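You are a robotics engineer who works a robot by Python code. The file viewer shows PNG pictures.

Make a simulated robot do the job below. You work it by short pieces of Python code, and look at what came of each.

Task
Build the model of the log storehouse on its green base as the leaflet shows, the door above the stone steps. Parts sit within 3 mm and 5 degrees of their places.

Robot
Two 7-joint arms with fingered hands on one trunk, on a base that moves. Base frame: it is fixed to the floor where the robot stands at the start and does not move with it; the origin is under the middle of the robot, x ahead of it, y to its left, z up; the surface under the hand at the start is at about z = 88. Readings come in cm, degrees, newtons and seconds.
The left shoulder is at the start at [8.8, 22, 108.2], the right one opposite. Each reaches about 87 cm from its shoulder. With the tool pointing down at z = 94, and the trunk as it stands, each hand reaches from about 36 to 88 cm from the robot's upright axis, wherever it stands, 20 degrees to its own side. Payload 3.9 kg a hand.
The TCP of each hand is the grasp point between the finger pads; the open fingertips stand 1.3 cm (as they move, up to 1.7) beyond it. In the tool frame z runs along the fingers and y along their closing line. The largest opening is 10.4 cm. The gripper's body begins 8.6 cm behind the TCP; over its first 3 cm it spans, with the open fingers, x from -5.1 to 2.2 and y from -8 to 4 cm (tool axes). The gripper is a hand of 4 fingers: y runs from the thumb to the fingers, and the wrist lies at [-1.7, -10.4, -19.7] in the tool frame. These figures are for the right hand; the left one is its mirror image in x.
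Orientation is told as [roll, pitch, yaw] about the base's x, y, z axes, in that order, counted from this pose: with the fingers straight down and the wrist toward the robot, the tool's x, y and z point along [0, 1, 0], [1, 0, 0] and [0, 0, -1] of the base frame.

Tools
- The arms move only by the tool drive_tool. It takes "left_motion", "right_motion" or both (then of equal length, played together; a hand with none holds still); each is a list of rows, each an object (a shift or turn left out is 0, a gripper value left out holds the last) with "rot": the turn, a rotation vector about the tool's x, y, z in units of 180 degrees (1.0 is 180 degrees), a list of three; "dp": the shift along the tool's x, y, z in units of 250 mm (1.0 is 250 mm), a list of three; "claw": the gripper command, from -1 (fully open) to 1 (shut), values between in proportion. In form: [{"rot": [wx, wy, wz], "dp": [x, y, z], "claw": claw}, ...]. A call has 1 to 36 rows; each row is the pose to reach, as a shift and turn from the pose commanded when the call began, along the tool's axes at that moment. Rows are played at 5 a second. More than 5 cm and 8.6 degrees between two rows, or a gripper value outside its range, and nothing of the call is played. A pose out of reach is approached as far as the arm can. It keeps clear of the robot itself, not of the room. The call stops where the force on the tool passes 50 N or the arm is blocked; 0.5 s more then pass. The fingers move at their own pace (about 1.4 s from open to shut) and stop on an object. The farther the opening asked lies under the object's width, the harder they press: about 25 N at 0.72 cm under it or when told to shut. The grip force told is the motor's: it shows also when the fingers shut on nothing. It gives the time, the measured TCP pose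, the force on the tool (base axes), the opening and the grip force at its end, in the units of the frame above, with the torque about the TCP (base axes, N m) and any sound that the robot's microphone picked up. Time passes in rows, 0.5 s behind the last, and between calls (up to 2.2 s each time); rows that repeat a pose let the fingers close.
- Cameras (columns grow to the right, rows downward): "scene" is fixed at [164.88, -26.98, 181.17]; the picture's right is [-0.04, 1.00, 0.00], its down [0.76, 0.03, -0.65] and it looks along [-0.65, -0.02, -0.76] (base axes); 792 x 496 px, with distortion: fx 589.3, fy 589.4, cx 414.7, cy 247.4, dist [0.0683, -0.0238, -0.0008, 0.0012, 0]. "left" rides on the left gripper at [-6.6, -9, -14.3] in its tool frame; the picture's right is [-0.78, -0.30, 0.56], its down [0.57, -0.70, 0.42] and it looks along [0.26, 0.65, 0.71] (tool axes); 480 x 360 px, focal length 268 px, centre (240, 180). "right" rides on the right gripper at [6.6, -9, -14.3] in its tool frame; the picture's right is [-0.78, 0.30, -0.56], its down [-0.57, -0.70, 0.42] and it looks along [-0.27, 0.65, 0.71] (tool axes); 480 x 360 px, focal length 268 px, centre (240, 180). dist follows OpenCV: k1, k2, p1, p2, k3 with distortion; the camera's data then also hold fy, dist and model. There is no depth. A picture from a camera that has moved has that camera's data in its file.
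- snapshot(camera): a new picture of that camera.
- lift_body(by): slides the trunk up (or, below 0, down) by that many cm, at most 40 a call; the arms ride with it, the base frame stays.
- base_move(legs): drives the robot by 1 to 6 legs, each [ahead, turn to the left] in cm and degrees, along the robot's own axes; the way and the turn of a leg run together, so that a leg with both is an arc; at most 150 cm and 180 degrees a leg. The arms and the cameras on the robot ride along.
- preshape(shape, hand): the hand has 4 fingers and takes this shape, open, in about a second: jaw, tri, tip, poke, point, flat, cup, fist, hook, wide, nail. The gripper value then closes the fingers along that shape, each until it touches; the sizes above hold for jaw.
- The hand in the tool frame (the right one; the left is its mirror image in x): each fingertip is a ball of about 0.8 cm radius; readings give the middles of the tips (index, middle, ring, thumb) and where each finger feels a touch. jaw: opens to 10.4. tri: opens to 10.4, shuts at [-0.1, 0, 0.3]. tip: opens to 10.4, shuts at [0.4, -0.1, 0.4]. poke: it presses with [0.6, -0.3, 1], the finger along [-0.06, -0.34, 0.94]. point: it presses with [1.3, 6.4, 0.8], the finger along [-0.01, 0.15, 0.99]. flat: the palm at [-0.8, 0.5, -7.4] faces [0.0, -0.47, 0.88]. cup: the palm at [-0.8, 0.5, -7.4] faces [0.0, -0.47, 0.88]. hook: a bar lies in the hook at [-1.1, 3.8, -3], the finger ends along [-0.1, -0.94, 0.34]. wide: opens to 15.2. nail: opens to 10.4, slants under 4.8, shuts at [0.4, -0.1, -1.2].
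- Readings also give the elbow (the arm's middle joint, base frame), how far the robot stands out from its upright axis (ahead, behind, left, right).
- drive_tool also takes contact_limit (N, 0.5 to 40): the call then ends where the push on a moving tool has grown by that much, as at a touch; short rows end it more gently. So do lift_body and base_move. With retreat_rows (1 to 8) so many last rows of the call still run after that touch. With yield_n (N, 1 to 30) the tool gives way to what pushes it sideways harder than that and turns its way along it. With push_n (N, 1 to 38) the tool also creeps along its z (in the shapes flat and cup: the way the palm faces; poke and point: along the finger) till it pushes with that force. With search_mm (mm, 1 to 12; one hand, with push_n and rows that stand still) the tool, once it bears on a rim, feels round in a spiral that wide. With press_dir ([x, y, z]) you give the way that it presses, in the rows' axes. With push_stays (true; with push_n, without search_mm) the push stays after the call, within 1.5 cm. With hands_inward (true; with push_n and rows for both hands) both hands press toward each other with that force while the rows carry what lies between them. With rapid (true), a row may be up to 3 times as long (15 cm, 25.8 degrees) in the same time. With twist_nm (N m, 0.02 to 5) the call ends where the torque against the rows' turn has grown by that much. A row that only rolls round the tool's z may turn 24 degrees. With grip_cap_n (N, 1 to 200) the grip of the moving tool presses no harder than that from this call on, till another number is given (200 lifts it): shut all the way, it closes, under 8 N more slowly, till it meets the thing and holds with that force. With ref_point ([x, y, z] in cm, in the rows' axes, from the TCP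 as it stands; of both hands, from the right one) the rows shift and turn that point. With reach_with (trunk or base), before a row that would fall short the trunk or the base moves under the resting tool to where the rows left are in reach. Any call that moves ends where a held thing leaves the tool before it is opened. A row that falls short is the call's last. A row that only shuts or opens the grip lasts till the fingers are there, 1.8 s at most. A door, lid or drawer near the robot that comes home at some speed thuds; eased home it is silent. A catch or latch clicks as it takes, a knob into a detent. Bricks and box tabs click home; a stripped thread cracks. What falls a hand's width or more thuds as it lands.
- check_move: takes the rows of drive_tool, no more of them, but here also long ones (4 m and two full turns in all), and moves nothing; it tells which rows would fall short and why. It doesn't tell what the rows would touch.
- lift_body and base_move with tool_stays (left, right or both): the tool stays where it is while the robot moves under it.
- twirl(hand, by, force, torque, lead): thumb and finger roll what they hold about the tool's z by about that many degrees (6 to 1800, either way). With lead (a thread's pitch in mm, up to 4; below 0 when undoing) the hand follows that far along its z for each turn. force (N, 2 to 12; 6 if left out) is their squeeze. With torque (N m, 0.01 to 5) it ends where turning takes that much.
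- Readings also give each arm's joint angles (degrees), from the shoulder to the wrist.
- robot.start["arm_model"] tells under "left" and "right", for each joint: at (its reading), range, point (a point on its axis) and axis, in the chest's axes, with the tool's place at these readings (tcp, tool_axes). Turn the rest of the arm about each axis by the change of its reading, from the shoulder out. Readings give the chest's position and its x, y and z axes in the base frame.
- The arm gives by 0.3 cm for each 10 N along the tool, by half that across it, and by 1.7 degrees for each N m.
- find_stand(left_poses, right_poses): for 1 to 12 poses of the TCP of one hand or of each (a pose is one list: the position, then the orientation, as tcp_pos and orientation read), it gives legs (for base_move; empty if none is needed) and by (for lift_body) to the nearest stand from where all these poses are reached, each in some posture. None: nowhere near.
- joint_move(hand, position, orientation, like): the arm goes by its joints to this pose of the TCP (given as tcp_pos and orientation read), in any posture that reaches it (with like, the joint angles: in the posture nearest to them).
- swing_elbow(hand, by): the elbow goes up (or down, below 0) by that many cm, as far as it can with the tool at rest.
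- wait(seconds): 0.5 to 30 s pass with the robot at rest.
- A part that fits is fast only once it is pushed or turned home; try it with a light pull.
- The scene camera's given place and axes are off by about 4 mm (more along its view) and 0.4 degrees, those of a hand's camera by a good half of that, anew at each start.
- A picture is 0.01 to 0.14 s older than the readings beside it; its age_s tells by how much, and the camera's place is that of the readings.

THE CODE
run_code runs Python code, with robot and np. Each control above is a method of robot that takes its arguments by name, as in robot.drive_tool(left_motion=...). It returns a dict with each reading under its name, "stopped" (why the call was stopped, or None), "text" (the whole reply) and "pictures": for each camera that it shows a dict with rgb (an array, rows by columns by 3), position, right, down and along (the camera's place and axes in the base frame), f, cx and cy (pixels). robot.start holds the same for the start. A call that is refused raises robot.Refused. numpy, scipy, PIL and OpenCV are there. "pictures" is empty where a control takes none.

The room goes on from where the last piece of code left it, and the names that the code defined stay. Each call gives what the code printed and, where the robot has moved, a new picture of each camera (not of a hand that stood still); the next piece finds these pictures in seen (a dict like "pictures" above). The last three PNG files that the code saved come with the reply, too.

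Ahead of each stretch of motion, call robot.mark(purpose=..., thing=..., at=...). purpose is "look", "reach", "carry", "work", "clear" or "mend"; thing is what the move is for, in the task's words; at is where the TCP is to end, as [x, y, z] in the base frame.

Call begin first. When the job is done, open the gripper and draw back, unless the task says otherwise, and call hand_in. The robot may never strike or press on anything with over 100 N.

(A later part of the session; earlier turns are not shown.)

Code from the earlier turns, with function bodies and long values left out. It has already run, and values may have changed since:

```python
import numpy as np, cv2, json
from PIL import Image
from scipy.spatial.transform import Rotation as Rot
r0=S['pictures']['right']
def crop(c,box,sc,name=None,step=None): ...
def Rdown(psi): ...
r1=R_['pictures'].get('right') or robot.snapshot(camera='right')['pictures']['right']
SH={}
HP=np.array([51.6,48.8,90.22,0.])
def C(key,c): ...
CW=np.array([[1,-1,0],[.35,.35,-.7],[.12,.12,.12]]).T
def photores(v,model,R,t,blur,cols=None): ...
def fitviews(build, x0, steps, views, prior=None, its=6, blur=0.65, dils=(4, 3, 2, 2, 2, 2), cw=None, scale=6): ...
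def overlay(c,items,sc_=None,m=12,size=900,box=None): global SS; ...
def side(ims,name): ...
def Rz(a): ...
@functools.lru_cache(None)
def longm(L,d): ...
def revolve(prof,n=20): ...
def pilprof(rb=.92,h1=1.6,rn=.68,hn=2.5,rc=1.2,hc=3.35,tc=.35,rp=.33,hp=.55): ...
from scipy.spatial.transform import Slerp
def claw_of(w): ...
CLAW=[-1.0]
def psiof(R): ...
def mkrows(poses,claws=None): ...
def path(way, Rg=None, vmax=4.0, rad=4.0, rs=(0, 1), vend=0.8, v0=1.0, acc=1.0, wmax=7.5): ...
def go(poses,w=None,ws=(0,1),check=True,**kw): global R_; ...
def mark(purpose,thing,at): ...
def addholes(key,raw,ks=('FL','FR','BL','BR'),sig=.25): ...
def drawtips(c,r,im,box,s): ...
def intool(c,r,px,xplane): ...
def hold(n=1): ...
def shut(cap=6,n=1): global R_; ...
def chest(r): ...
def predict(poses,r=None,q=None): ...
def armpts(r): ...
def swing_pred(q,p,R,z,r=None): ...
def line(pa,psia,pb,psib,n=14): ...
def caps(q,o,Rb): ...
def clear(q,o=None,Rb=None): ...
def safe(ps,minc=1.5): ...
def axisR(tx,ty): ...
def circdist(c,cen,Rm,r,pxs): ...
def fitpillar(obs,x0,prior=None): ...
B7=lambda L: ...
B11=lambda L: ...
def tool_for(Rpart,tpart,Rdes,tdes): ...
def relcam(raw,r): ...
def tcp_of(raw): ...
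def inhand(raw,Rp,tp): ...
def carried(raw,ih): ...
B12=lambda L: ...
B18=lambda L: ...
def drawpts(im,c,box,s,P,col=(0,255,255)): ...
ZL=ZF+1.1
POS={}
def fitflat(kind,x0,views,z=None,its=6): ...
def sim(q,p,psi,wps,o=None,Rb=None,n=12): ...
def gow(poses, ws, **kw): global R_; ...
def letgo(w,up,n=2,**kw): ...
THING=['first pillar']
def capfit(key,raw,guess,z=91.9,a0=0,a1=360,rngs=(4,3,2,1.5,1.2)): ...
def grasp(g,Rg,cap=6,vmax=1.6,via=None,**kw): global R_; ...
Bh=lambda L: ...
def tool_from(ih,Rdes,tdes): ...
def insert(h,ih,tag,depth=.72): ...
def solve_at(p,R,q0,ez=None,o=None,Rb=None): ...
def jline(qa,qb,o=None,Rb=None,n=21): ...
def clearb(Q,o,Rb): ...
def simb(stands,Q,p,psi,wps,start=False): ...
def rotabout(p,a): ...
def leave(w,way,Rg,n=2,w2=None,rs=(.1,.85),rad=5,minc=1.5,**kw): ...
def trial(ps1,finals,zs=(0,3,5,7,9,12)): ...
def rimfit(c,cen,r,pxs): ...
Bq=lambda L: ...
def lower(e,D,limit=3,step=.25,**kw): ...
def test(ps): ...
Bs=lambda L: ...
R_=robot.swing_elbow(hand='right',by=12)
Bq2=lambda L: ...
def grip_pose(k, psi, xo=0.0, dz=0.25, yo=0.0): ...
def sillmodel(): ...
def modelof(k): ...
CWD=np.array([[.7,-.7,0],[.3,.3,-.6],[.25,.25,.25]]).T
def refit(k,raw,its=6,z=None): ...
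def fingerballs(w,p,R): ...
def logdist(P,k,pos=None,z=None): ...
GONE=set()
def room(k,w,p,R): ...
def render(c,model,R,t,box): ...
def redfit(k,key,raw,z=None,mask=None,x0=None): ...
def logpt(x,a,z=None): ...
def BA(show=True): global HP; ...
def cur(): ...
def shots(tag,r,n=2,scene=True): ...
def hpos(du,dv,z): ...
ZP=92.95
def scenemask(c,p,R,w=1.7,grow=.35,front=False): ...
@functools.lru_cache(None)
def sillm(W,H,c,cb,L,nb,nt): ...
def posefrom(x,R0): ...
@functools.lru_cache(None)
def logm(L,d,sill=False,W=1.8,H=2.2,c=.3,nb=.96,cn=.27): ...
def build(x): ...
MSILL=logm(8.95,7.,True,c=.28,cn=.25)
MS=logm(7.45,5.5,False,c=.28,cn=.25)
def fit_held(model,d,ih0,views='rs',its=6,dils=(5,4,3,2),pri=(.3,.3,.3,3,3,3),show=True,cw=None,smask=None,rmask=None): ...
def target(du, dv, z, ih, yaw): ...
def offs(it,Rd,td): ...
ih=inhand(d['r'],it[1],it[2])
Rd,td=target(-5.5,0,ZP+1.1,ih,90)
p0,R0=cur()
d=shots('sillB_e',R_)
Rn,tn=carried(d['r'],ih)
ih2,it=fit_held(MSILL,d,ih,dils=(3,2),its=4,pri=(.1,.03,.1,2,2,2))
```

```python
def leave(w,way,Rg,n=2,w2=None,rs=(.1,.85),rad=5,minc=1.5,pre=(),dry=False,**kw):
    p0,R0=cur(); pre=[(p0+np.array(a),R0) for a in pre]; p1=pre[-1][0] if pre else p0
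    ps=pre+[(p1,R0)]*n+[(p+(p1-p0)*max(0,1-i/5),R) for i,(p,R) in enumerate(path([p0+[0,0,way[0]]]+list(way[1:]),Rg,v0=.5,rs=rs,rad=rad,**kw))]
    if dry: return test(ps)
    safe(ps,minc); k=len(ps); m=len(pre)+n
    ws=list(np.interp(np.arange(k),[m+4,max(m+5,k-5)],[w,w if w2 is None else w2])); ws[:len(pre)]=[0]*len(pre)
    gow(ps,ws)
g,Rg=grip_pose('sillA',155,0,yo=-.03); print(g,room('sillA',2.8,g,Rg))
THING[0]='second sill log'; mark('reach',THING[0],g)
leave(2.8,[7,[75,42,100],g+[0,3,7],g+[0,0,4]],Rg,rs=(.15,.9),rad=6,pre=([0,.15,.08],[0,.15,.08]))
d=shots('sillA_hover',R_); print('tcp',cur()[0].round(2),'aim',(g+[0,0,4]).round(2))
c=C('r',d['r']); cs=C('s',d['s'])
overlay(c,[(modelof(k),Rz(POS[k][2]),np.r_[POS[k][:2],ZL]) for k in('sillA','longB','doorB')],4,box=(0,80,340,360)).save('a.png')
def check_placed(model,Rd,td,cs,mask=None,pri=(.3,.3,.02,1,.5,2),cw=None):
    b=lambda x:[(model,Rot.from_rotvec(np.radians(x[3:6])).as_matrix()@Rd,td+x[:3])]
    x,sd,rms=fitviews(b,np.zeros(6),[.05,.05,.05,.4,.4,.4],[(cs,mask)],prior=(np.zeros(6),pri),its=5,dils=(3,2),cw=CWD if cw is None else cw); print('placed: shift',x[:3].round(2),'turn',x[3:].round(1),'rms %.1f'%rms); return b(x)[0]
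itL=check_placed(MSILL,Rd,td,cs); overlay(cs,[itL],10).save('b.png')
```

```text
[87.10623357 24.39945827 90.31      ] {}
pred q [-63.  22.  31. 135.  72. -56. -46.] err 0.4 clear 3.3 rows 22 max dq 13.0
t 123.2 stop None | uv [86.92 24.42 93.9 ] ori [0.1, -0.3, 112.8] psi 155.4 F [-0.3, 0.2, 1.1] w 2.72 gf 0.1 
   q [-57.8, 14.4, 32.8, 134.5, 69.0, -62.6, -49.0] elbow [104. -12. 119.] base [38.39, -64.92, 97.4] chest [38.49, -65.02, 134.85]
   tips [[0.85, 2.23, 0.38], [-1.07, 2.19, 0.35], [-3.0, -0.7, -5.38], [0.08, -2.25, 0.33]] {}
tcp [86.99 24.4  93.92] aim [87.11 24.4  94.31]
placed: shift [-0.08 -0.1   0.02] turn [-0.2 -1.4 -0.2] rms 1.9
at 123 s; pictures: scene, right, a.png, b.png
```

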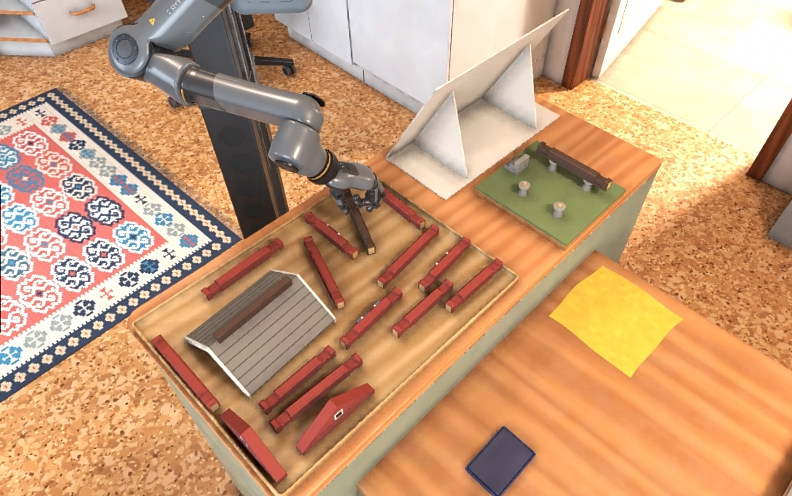

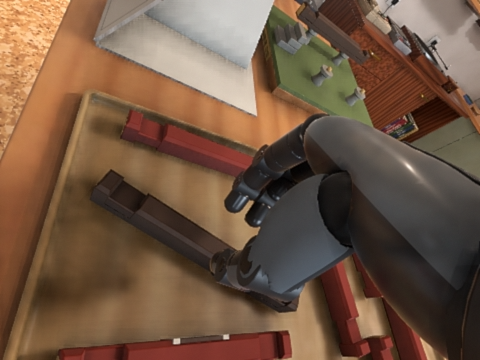

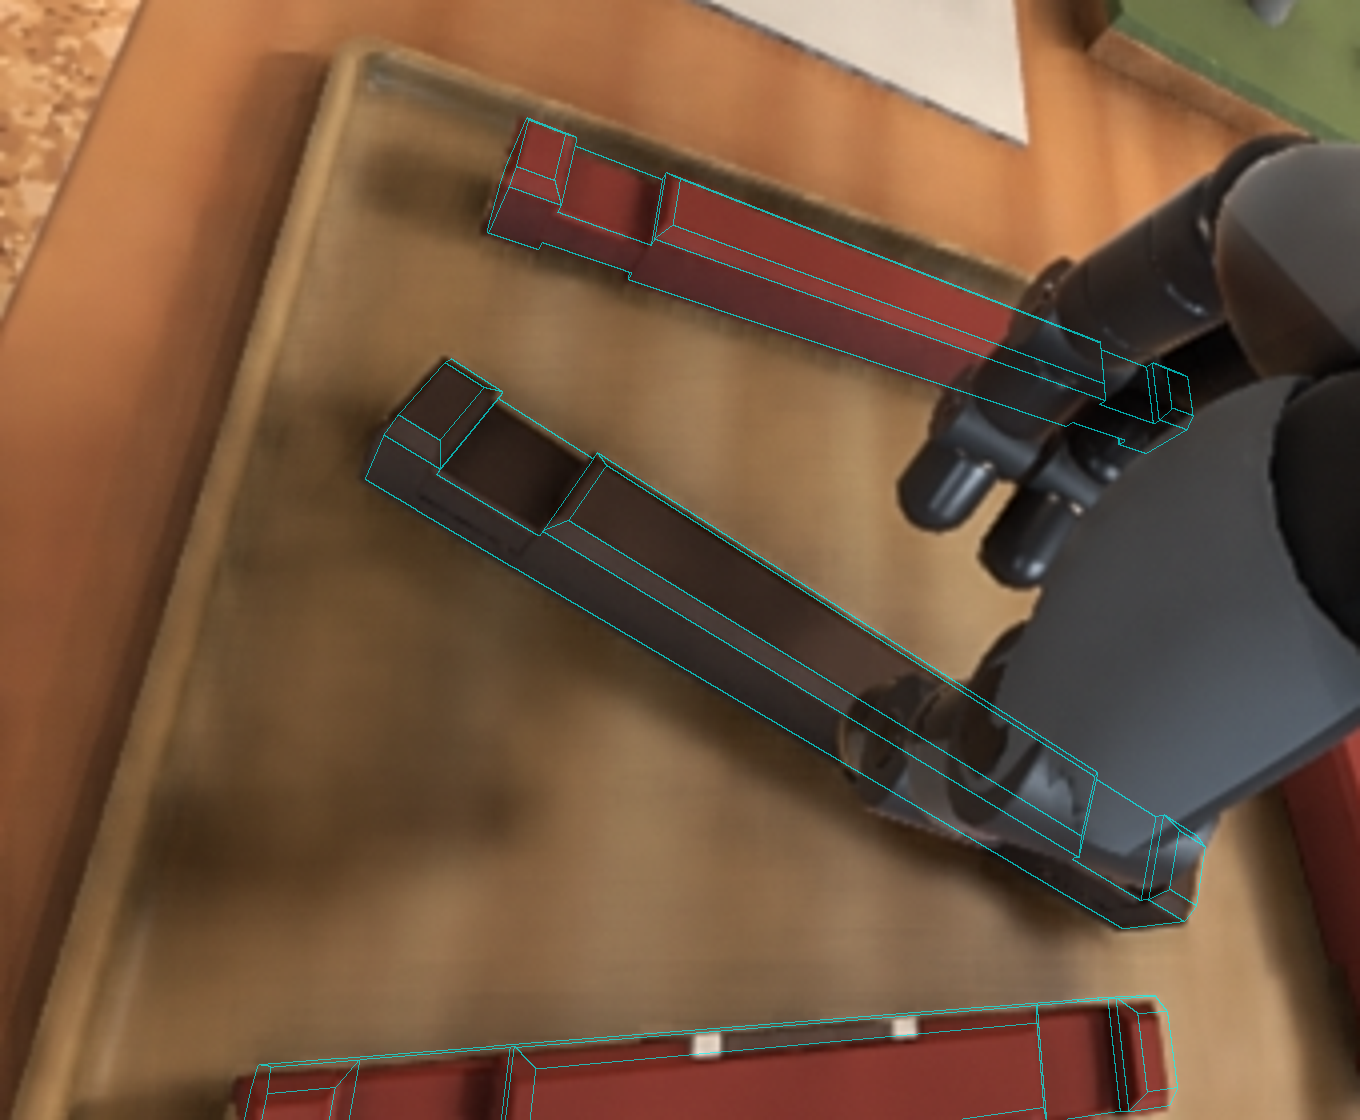

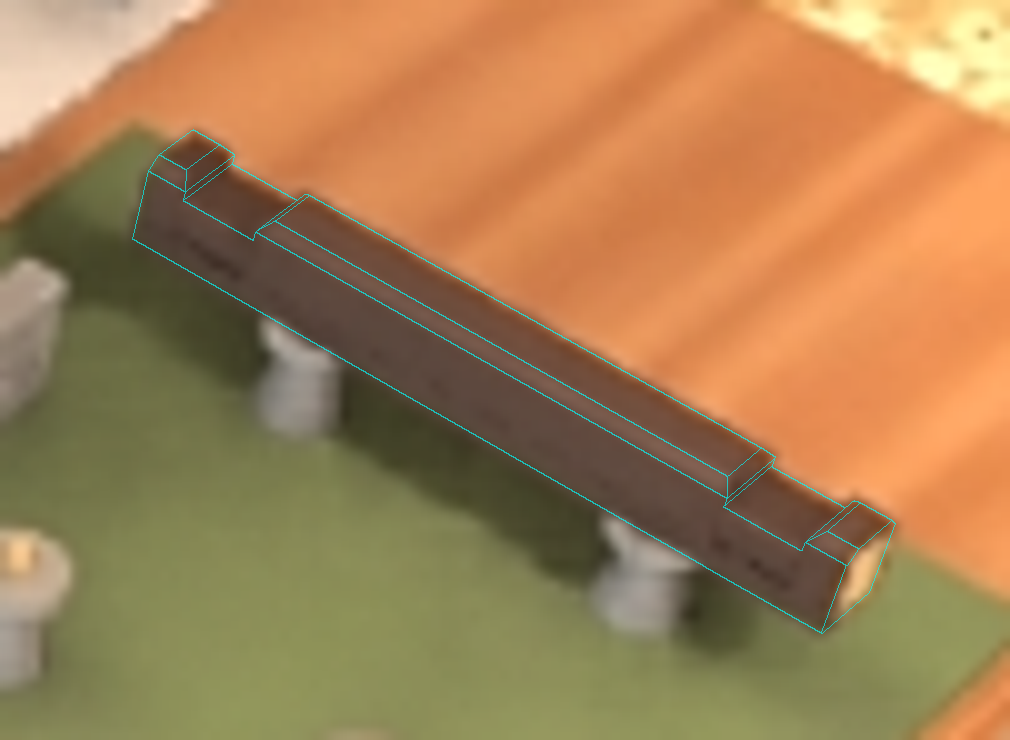

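```python
def take(k,g,Rg,cap=7):
    grasp(g,Rg,cap=cap,via=g+[0,0,2.4]); GONE.add(k); d=shots(k+'_grip',R_,scene=False)
    tt=R_['right_touch']; ok=R_['stopped'] is None and all(tt[i] is not None for i in(0,1,3)) and 1.1<R_['right_grip_width']<2.6
    if not ok: raise RuntimeError('grip looks wrong')
    Rp,tp=inhand(d['r'],Rz(POS[k][2]),np.r_[POS[k][:2],ZL]); tp[1]=((tt[0][1]+tt[1][1])/2+tt[3][1])/2
    return Rp,tp
def touch_y(ih):
    tt=R_['right_touch']; tp=R_['right_fingertips']
    y=(((tt[0][1]+tt[1][1])/2+tt[3][1])/2+((tp[0][1]+tp[1][1])/2+tp[3][1])/2+.03)/2
    return y
ih=take('sillA',g,Rg); print(ih[1])
p0,R0=cur(); Rd,td=target(5.5,0,ZP+1.1,(Rz(0)@ih[0],ih[1]),90)
pg,Rg=tool_from(ih,Rd,td); print(pg,psiof(Rg))
mark('carry',THING[0],pg)
go(safe(path([p0+[0,0,6],[78,38,98.5],pg+[4,0,4.5],pg+[0,0,1.6]],Rg,rad=4,rs=(.1,.85),v0=.5,vend=.4)))
d=shots('sillA_over',R_); print('y by touch',touch_y(ih))
ih,it=fit_held(MSILL,d,ih,pri=(.15,.05,.12,2,3,3)); offs(it,Rd,td)
```

```text
t 125.3 stop None | uv [87.02 24.4  90.3 ] ori [-0.3, 0.0, 112.7] psi 155.3 F [0.1, 0.0, -0.2] w 1.35 gf 7.3 
   q [-54.9, 12.4, 29.8, 129.6, 65.7, -61.1, -52.4] elbow [102. -13. 117.] base [38.39, -64.92, 97.4] chest [38.46, -65.17, 134.71]
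   tips [[0.81, 1.52, 0.39], [-1.11, 1.47, 0.38], [-3.01, -0.64, -5.55], [0.04, -1.47, 0.31]] {'right_touch': [[0.69, 0.88, 0.42], [-1.12, 0.91, 0.44], None, [-0.03, -0.87, 0.22]]}
   at [86.97 24.41 90.3 ] aim [87.11 24.4  90.31]
[-0.04500552  0.0125      0.60069724]
[57.0770734  48.81339245 94.65051131] 180.0268257861889
pred q [ 14.  45.   2.  81.  69. -72. -46.] err 0.0 clear 6.0 rows 15 max dq 8.0
t 128.8 stop None | uv [57.15 48.89 96.1 ] ori [0.1, 0.2, 137.7] psi 180.3 F [-0.1, -0.1, -0.7] w 1.42 gf 6.6 
   q [14.8, 42.1, 4.5, 80.3, 66.8, -74.2, -47.5] elbow [ 86.  21. 115.] base [38.39, -64.92, 97.4] chest [38.53, -65.19, 134.56]
   tips [[0.81, 1.52, 0.39], [-1.11, 1.47, 0.38], [-3.0, -0.43, -6.52], [-0.02, -1.66, 0.22]] {'right_touch': [[0.85, 0.91, 0.4], [-1.09, 0.96, 0.41], None, [0.02, -0.96, 0.29]]} torque [-0.04, -0.05, -0.01]
y by touch -0.03249999999999993
fit change (tool axes) [ 0.15 -0.07 -0.05  2.34  0.71  0.47] rms 1.8 in tool [ 0.1  -0.06  0.55]
part - place: shift [ 0.18 -0.04  1.53] turn about u,v,z [-1.  -2.5 -0.2]
at 129 s; pictures: scene, right, a.png
```

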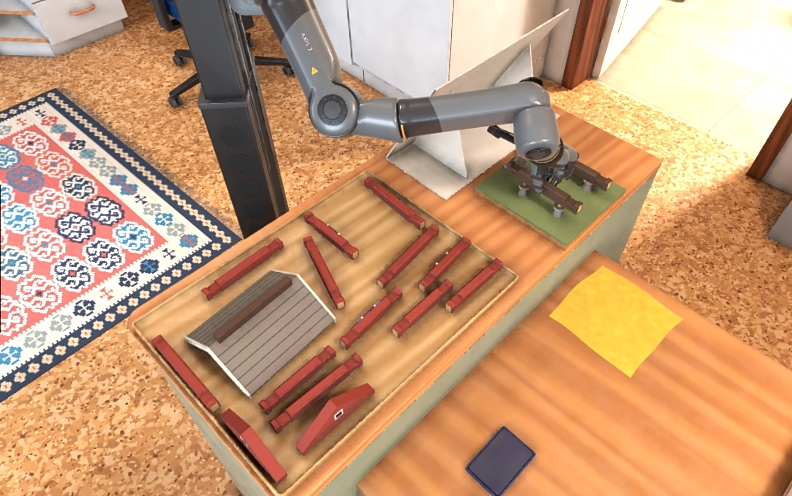

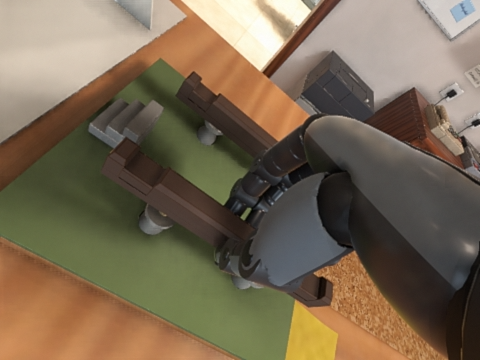

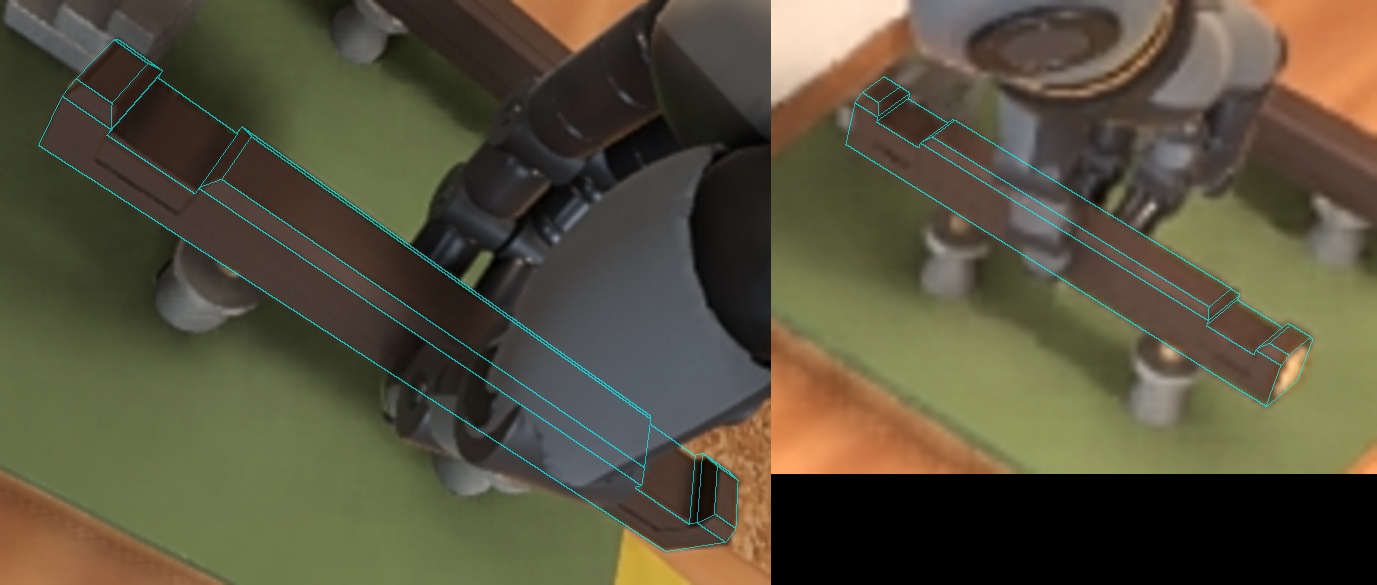

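```python
def noroll(ih):
    # keep the part's long axis, take its roll about that axis as the tool's
    a=ih[0][:,0]; up=np.array([0,0,-1.]); up=up-a*(a@up); up/=np.linalg.norm(up); return np.c_[a,np.cross(up,a),up],ih[1]
def setdown(ih,Rd,td,over=.1,limit=3,free=.85):
    p0,R0=cur(); pg,Rg=tool_from(ih,Rd,td); H=p0[2]-pg[2]; sl=Slerp([0,1],Rot.from_matrix([R0,Rg]))
    top=max(min(H-.15,free+.25),free); ps=[]
    n=max(2,int(np.ceil((H-top)/.45)))
    for s in np.linspace(0,1,n+1)[1:]: ps.append((p0+(pg+[0,0,top]-p0)*s,sl(s).as_matrix()))
    ps+=[(pg+[0,0,z],Rg) for z in np.linspace(top,-over,int(np.ceil((top+over)/.24))+1)[1:]]
    safe(ps,1.2); go(ps,contact_limit=limit); p1,R1=cur(); print('tool - aim',(p1-pg).round(2),np.degrees(Rot.from_matrix(R1@Rg.T).as_rotvec()).round(1))
ih=noroll(ih); setdown(ih,Rd,td+[-.02,-.05,0])
d=shots('sillA_c',R_); ih2,it=fit_held(MSILL,d,ih,dils=(3,2),its=4,pri=(.1,.04,.1,1,2,2)); offs(it,Rd,td)
```

```text
pred q [ 15.  41.   4.  79.  66. -72. -49.] err 0.0 clear 5.2 rows 8 max dq 1.0
t 130.7 stop stopped in row 7 (right hand): the force on the tool changed by as much as was asked; the commanded pose now lies on the row's line, as far along as the tool got | uv [56.93 48.76 95.32] ori [-0.9, 0.1, 137.6] psi 180.2 F [-0.7, 0.6, 0.2] w 1.42 gf 7.0 
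   q [14.2, 41.4, 4.1, 80.5, 65.9, -72.6, -48.0] elbow [ 86.  20. 115.] base [38.39, -64.92, 97.4] chest [38.54, -65.21, 134.56]
   tips [[0.84, 1.35, 0.27], [-1.11, 1.47, 0.38], [-3.0, -0.43, -6.52], [0.0, -1.45, 0.23]] {'right_touch': [[0.76, 0.87, 0.24], [-1.14, 0.98, 0.46], None, [-0.01, -0.89, 0.28]]} torque [0.02, 0.05, 0.02]
tool - aim [-0.06 -0.18  0.73] [ 0.  -0.  -0.3]
fit change (tool axes) [ 0.   -0.   -0.02  2.75  0.04 -0.03] rms 1.8 in tool [ 0.11 -0.06  0.52]
part - place: shift [-0.08 -0.24  0.75] turn about u,v,z [-0.  -2.8 -0.3]
at 131 s; pictures: scene, right, a.png
```

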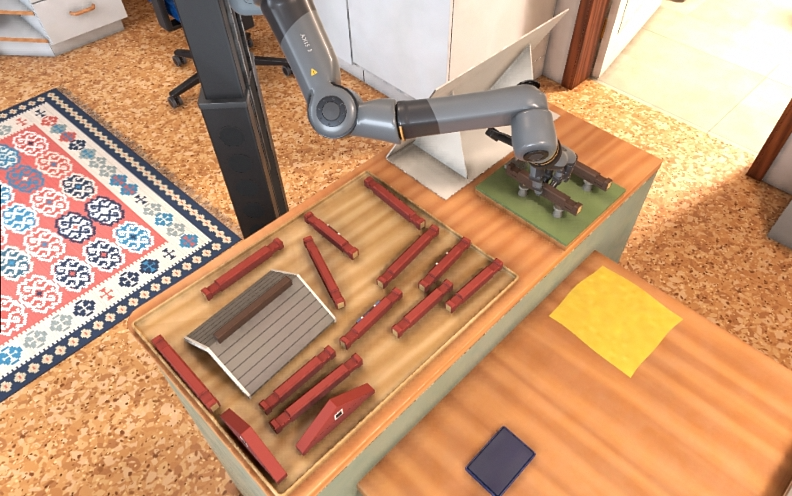

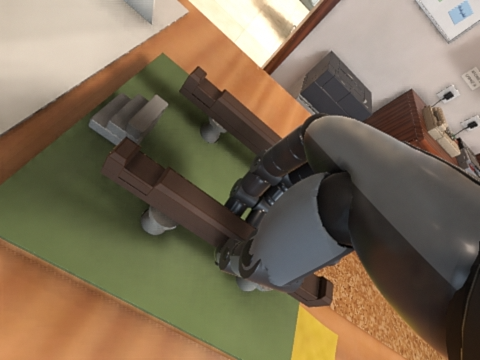

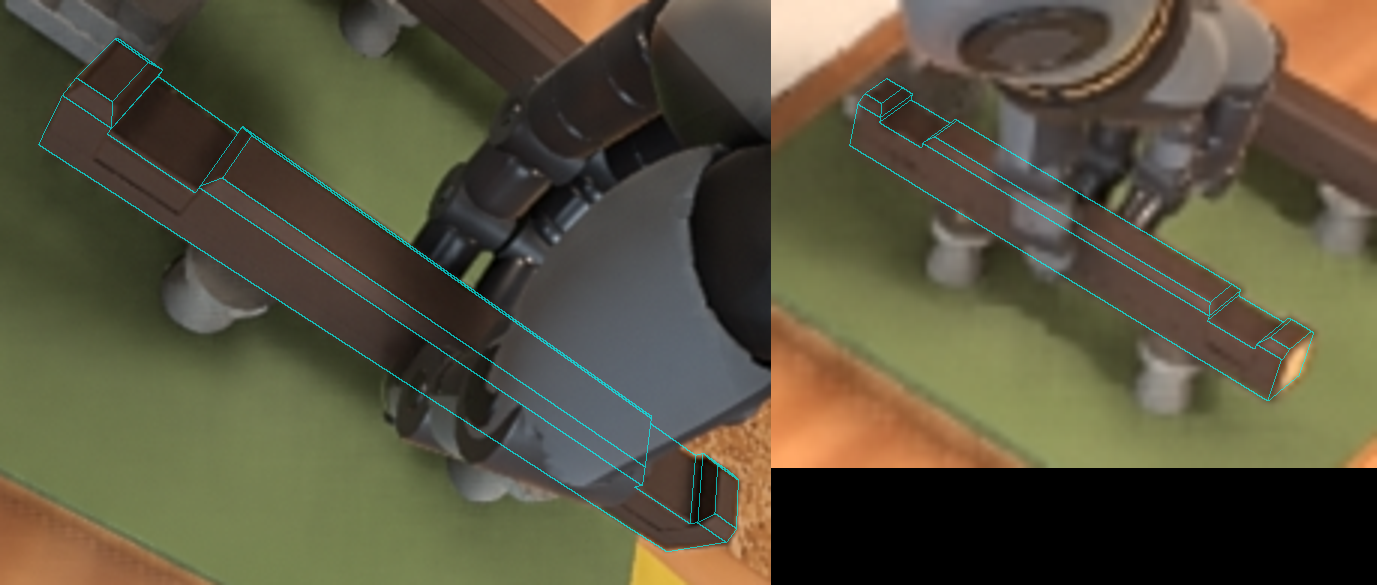

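```python
p0,R0=cur(); e=np.array([.07,.19,0]); mark('carry',THING[0],p0+e+[0,0,-.75])
go([(p0+e+[0,0,z],R0) for z in(.08,0,-.2,-.42,-.64,-.85)],contact_limit=3); print((cur()[0]-p0).round(2))
d=shots('sillA_d',R_); ih2,it=fit_held(MSILL,d,ih,dils=(3,2),its=4,pri=(.1,.04,.1,1,2,2)); offs(it,Rd,td)
```

```text
t 132.7 stop stopped in row 6 (right hand): the force on the tool changed by as much as was asked; the commanded pose now lies on the row's line, as far along as the tool got | uv [57.1  48.9  94.73] ori [-0.9, 0.1, 137.6] psi 180.2 F [0.3, -0.6, 0.3] w 1.41 gf 6.8 
   q [14.5, 41.2, 3.9, 79.2, 66.0, -72.1, -49.0] elbow [ 86.  20. 115.] base [38.39, -64.92, 97.4] chest [38.53, -65.22, 134.56]
   tips [[0.74, 1.47, 0.42], [-1.11, 1.47, 0.38], [-3.0, -0.43, -6.52], [0.0, -1.45, 0.23]] {'right_touch': [[0.77, 0.88, 0.41], [-1.09, 0.88, 0.41], None, [0.0, -0.87, 0.31]]} torque [-0.01, 0.04, 0.01]
[ 0.12  0.22 -0.59]
fit change (tool axes) [-0.    0.04 -0.01  4.3   0.11  0.11] rms 1.8 in tool [ 0.1  -0.02  0.54]
part - place: shift [-0.   -0.01  0.15] turn about u,v,z [-0.1 -4.3 -0.5]
at 133 s; pictures: scene, right, a.png
```

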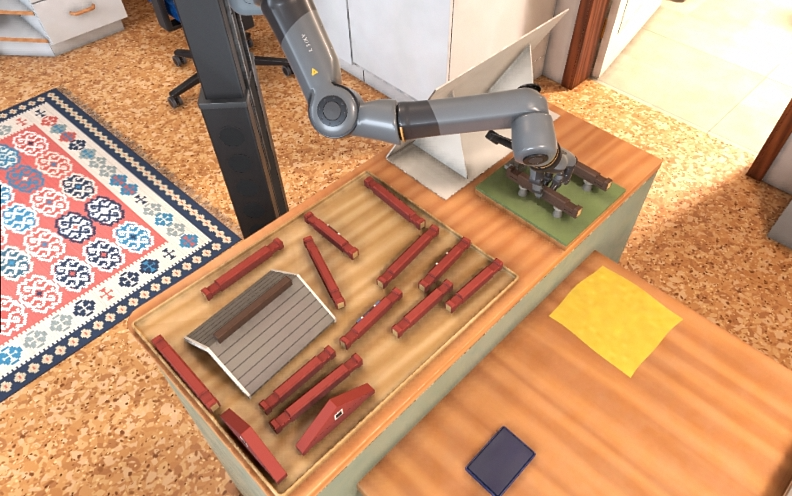

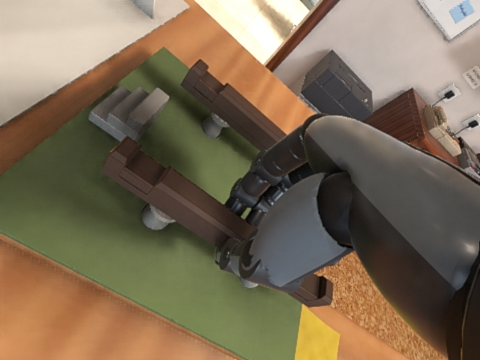

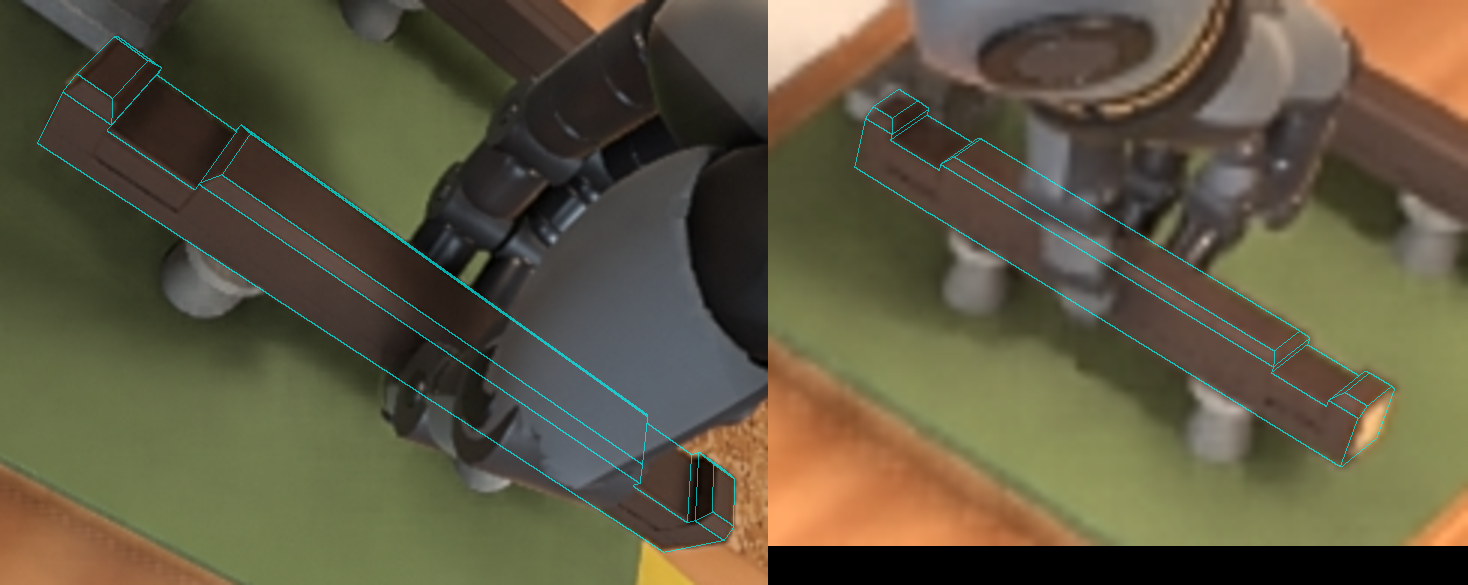

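```python
def enh(c,box,sc,g=2.6,sat=2.2):
    a=np.asarray(crop(c,box,sc)).astype(float); m=a.mean(2,keepdims=True); a=(m+(a-m)*sat)*g
    return Image.fromarray(np.clip(a,0,255).astype(np.uint8))
wb=lambda c:dict(rgb=np.clip(np.asarray(c['rgb'])*np.array([1,1.09,1.16]),0,255).astype(np.uint8))
side([enh(wb(r1),(42,100,78,124),20,2.2),enh(wb(r0),(212,118,248,142),20,2.2)],'a.png')
side([enh(wb(r0),(25,222,65,250),18,1.6),enh(wb(r0),(82,266,112,292),20,2.4)],'b.png')
side([enh(wb(r1),(48,166,92,206),16,1.6),enh(SH['pil1_down']['r'],(135,175,195,255),8,1.5,1)],'c.png')
```

```text
at 133 s; pictures: a.png, b.png, c.png
```

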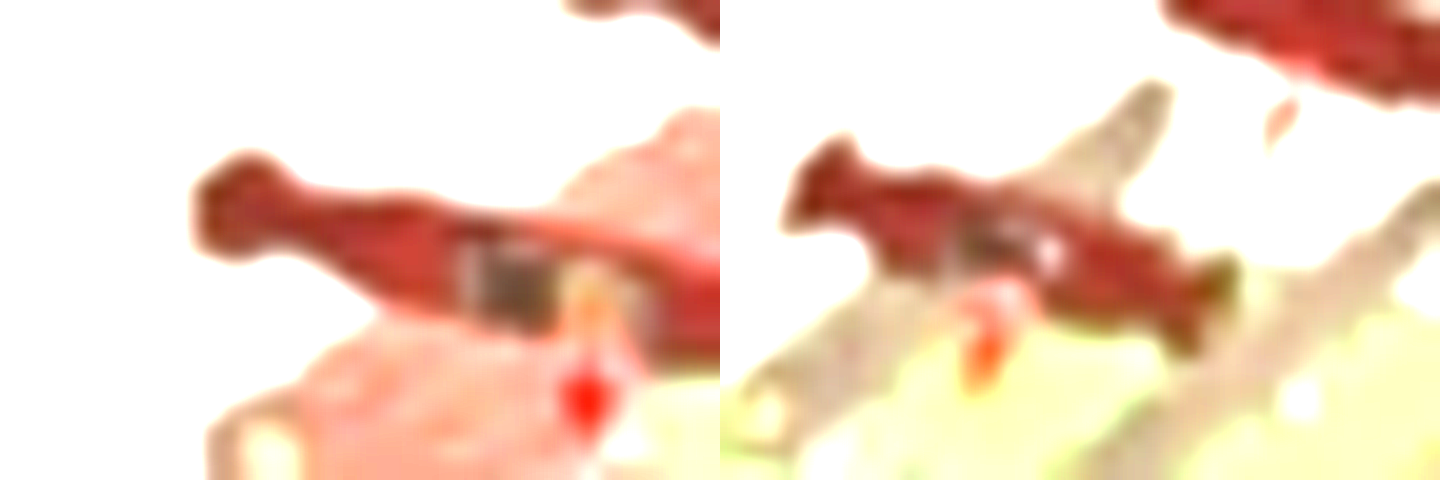

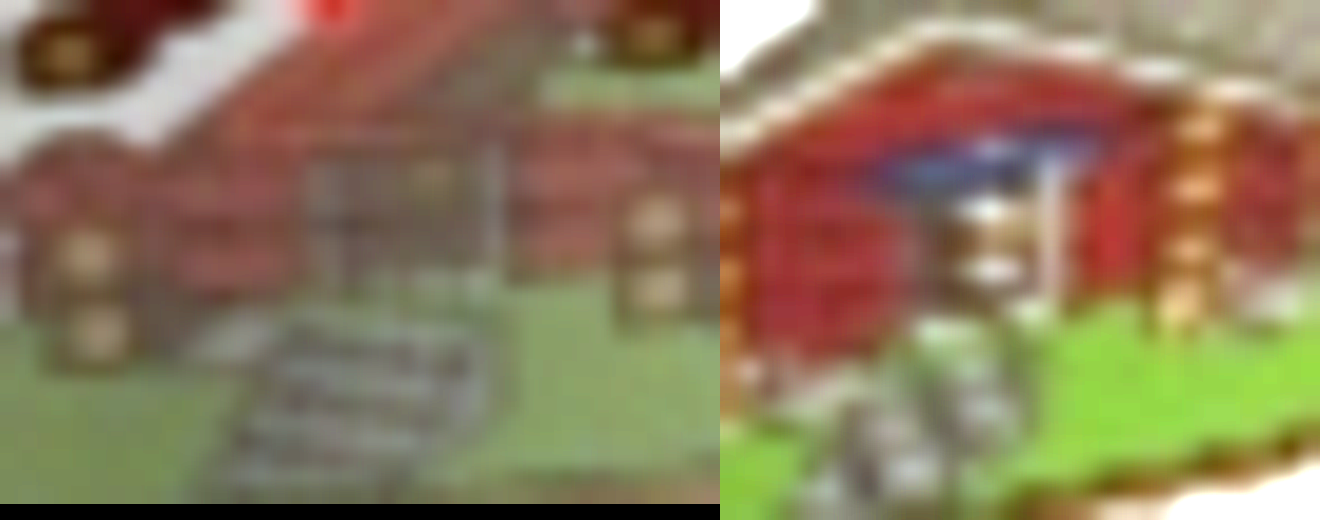

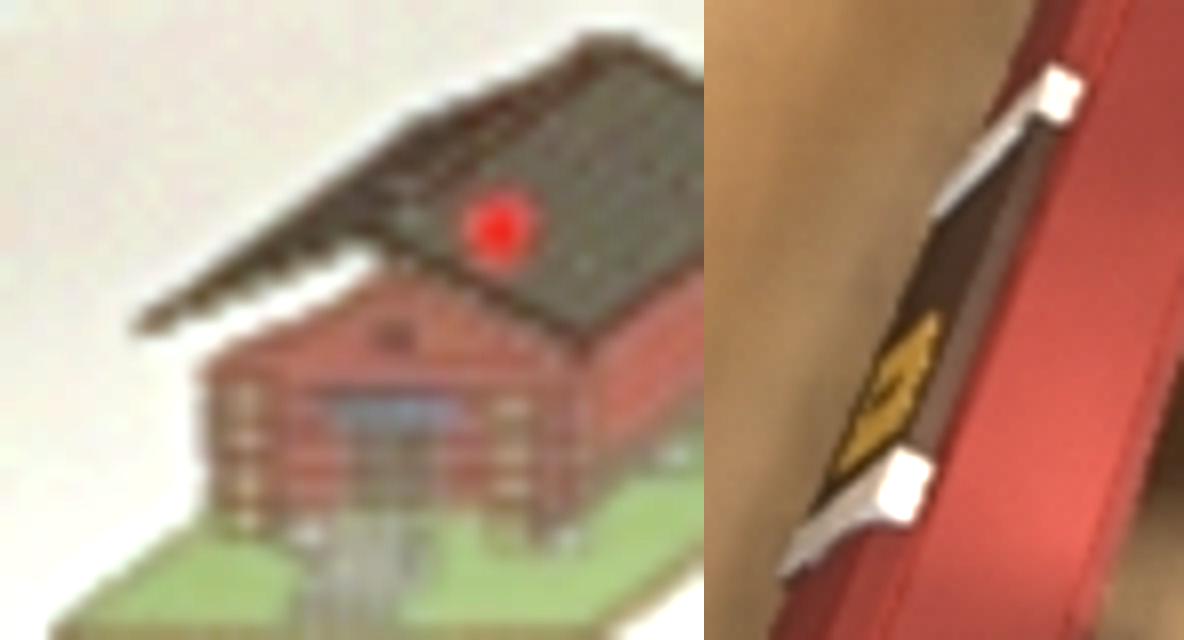

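```python
g,Rg=grip_pose('doorB',180,-.1,yo=-.03); print(g,room('doorB',2.8,g,Rg))
THING[0]='lowest door log'; mark('reach',THING[0],g)
leave(2.8,[6,[82,36,99],g+[-1,2,6.5],g+[0,0,4]],Rg,rs=(.15,.9),rad=5)
d=shots('doorB_hover',R_); print('tcp',cur()[0].round(2),'aim',(g+[0,0,4]).round(2))
c=C('r',d['r']); cs=C('s',d['s'])
def showtray(c,ks,name='a.png'): overlay(c,[(modelof(k),Rz(POS[k][2]),np.r_[POS[k][:2],ZL]) for k in ks],3,box=(0,60,400,360)).save(name)
showtray(c,('doorB','longB','longC'))
ZS=ZP+1.1+.05
itL=check_placed(MSILL,Rz(90+HP[3]),hpos(-5.5,0,ZS),cs); itR=check_placed(MSILL,Rz(90+HP[3]),hpos(5.5,0,ZS),cs); overlay(cs,[itL,itR],9).save('b.png')
```

```text
[93.84467297 23.52726025 90.31      ] {'longC': 0.06}
pred q [-54.  19.  45. 123.  86. -84. -79.] err 0.0 clear 5.2 rows 18 max dq 7.0
t 137.8 stop None | uv [93.98 23.6  94.12] ori [-0.3, -0.4, 137.5] psi 180.1 F [-0.8, 0.3, 0.1] w 2.73 gf 0.0 
   q [-52.7, 17.1, 46.1, 122.7, 85.5, -85.3, -79.6] elbow [104. -10. 118.] base [38.39, -64.92, 97.4] chest [38.53, -65.22, 134.51]
   tips [[0.87, 2.2, 0.33], [-1.17, 2.16, 0.36], [-2.94, -0.69, -5.39], [0.01, -2.31, 0.3]] {}
tcp [93.95 23.62 94.13] aim [93.84 23.53 94.31]
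placed: shift [-0.06 -0.11 -0.02] turn [-0.6 -1.4  0.2] rms 2.0
placed: shift [-0.07 -0.02 -0.04] turn [-0.7 -0.5  0.2] rms 1.7
at 138 s; pictures: scene, right, a.png, b.png
```

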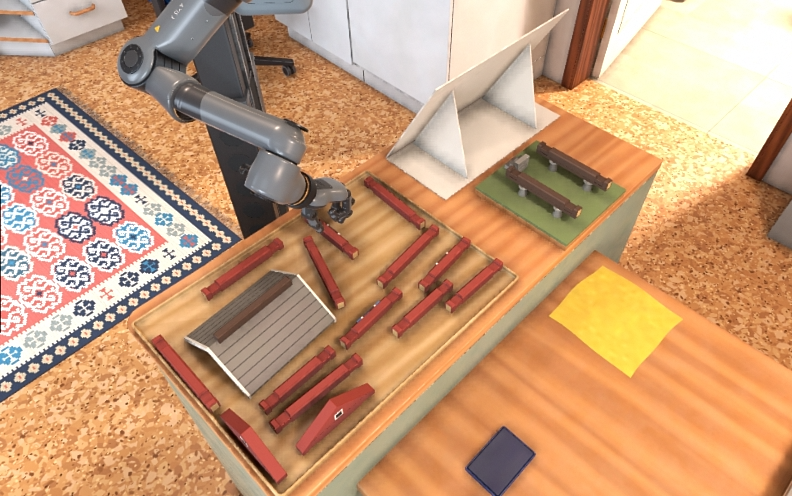

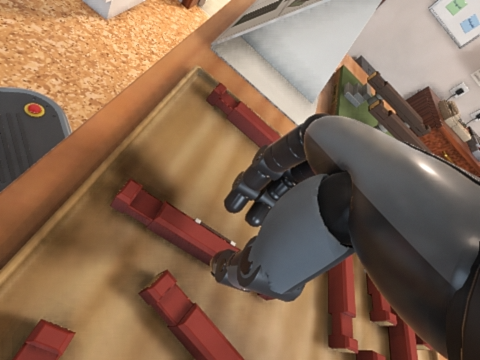

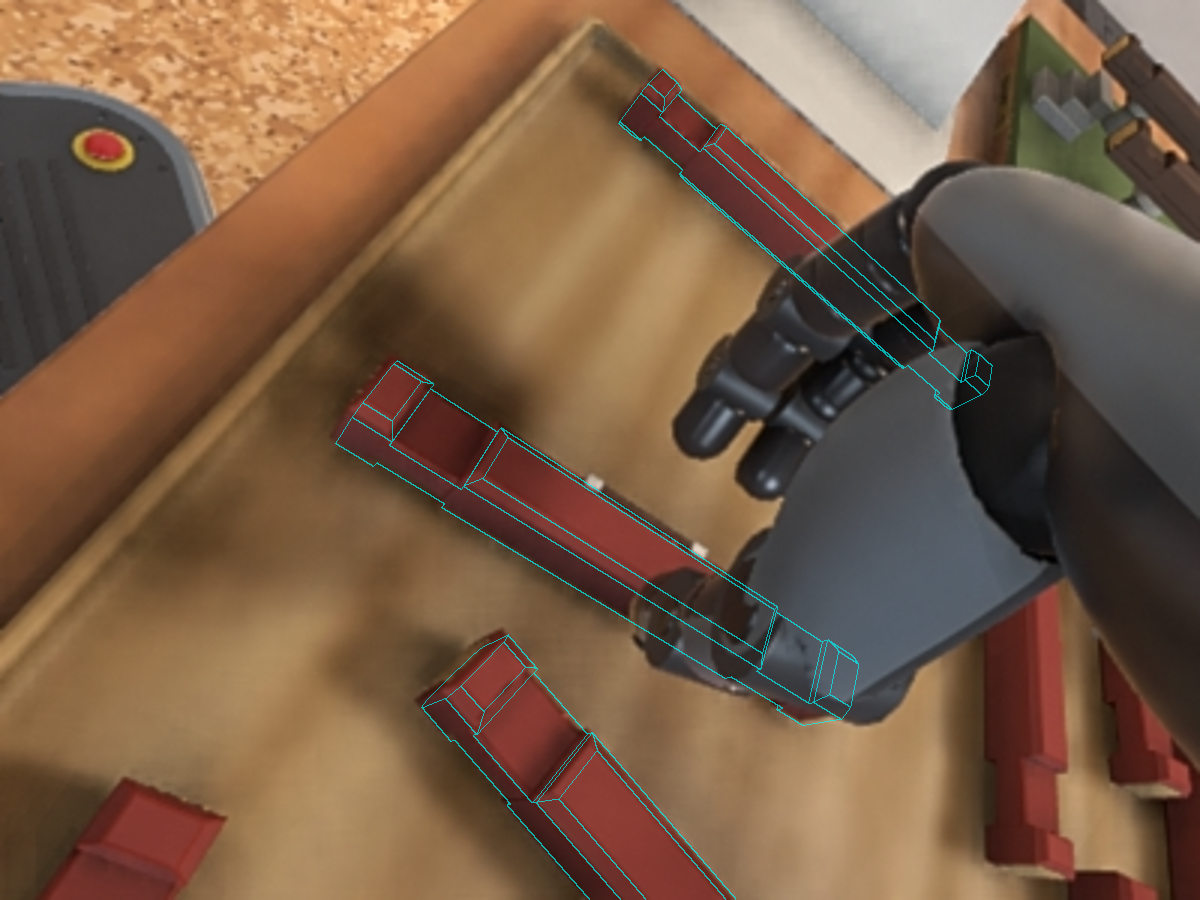

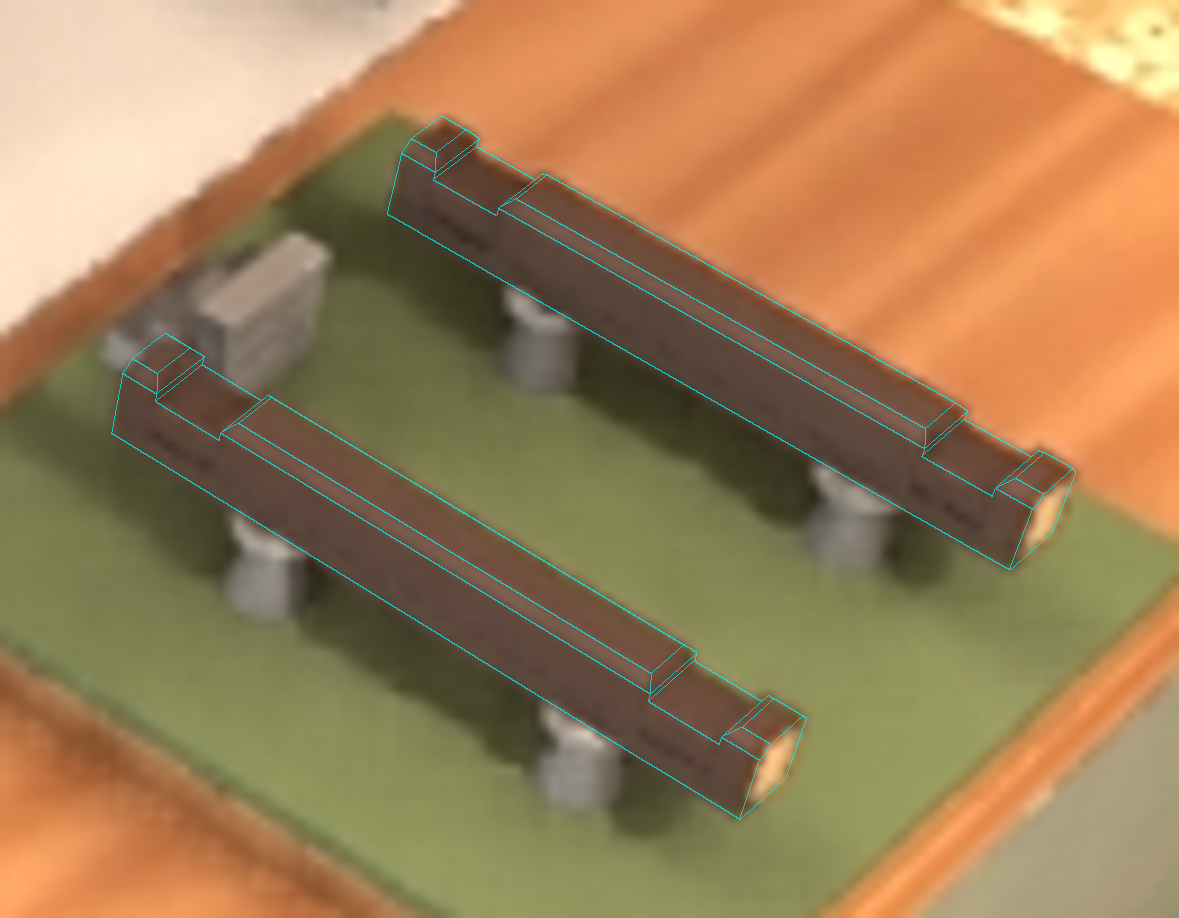

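```python
g,Rg=grip_pose('doorB',180,.3,dz=.3,yo=-.05); print(room('doorB',2.45,g,Rg)); CLAW[0]=claw_of(2.45)
ih=take('doorB',g,Rg); print(ih[1])
ZC=lambda n:ZP+1.1+1.1*n   # height of a log's axis, n half courses over the sills
def tgt(du,dv,n,ih,psi):
    Rn=Rdown(psi)@ih[0]; a=np.degrees(np.arctan2(Rn[1,0],Rn[0,0])); return Rz(90*np.round(a/90)+HP[3]),hpos(du,dv,ZC(n))
Rd,td=tgt(-.05,-7.05,1,ih,270); pg,Rg=tool_from(ih,Rd,td); print(pg,psiof(Rg))
p0,R0=cur()
ps=path([p0+[0,0,7],[82,38,100],pg+[6,2,5.5],pg+[0,0,1.8]],Rg,rad=4,rs=(.1,.85),v0=.5,vend=.4); test(ps); trial(ps,[(pg,Rg)],(0,))
```

```text
{'longC': 0.38}
t 140.3 stop None | uv [93.77 23.84 90.46] ori [0.1, 0.0, 137.4] psi 180.0 F [-0.4, 0.0, -0.1] w 1.56 gf 6.7 
   q [-50.2, 17.1, 42.0, 117.7, 81.9, -82.6, -82.2] elbow [104.  -9. 117.] base [38.39, -64.92, 97.4] chest [38.53, -65.22, 134.51]
   tips [[0.76, 1.36, 0.35], [-1.13, 1.37, 0.27], [-2.96, -0.75, -5.88], [-0.04, -1.63, 0.2]] {'right_touch': [[0.79, 0.85, 0.41], [-1.15, 0.8, 0.36], None, [-0.02, -1.0, 0.27]]}
   at [93.71 23.83 90.35] aim [93.82 23.93 90.36]
[ 0.20272456 -0.0875      0.64737555]
[51.33034622 41.7072057  95.79694846] 270.17472018176386
pred [  51.   41.  -34.   47.   88. -108. -122.] err 0.4 clear 3.5 rows 20 dq 11.0 min|j6| 83.0 | every row is in reach
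to via: err 0.4 clear 3.5 elbow z 124 [  51.   41.  -34.   47.   88. -108. -122.] 20
  swing 0 err 0.0 clear 2.9 [  52.   39.  -35.   42.   87. -107. -125.]
at 140 s; pictures: scene, right
```

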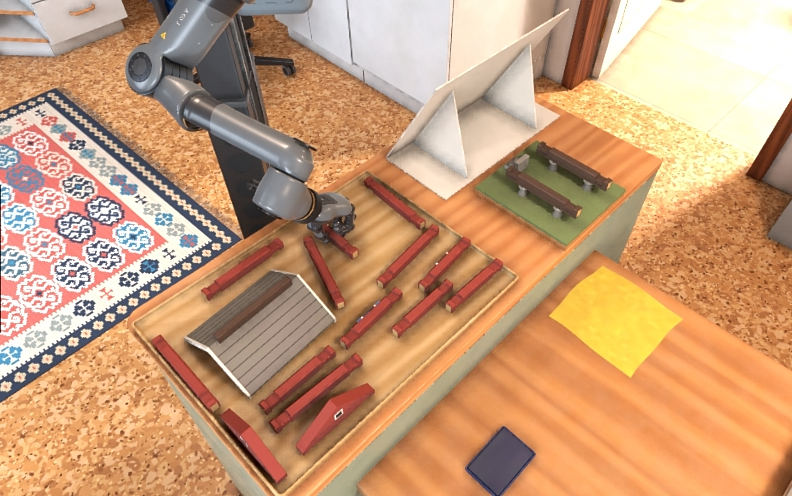

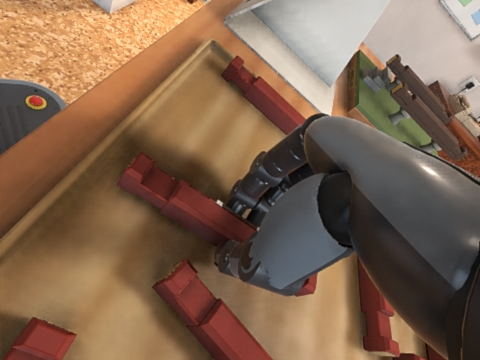

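```python
mark('carry',THING[0],pg)
go(safe(path([p0+[0,0,7],[82,38,99.5],pg+[4,1.2,4],pg+[0,0,1.8]],Rg,rad=4,rs=(.1,.85),v0=.5,vend=.4)))
print('clear now',round(clear(R_['right_joint angles']),1))
d=shots('doorB_over',R_); print('y by touch',touch_y(ih))
ih,it=fit_held(MS,d,ih,pri=(.15,.05,.12,1,3,3),cw=CW); offs(it,Rd,td)
```

```text
pred q [  50.   40.  -31.   47.   86. -109. -122.] err 0.3 clear 3.1 rows 20 max dq 10.0
t 144.9 stop None | uv [51.48 41.77 97.38] ori [0.1, -0.2, -132.2] psi 270.4 F [-0.3, -0.7, 0.1] w 1.55 gf 6.8 
   q [52.0, 42.5, -38.5, 45.8, 92.0, -106.4, -122.9] elbow [ 72.  27. 125.] base [38.39, -64.92, 97.4] chest [38.66, -65.19, 134.85]
   tips [[0.76, 1.36, 0.35], [-1.13, 1.37, 0.27], [-2.91, -0.53, -6.39], [-0.04, -1.63, 0.2]] {'right_touch': [[0.69, 0.79, 0.36], [-1.12, 0.78, 0.26], None, [-0.03, -1.03, 0.33]]} torque [-0.01, -0.02, -0.02]
clear now 4.3
y by touch -0.11249999999999992
fit change (tool axes) [ 0.24 -0.02  0.02  2.75 -0.65  0.17] rms 2.2 in tool [ 0.44 -0.1   0.67]
part - place: shift [0.38 0.07 1.63] turn about u,v,z [2.5 0.7 0.1]
at 145 s; pictures: scene, right, a.png
```

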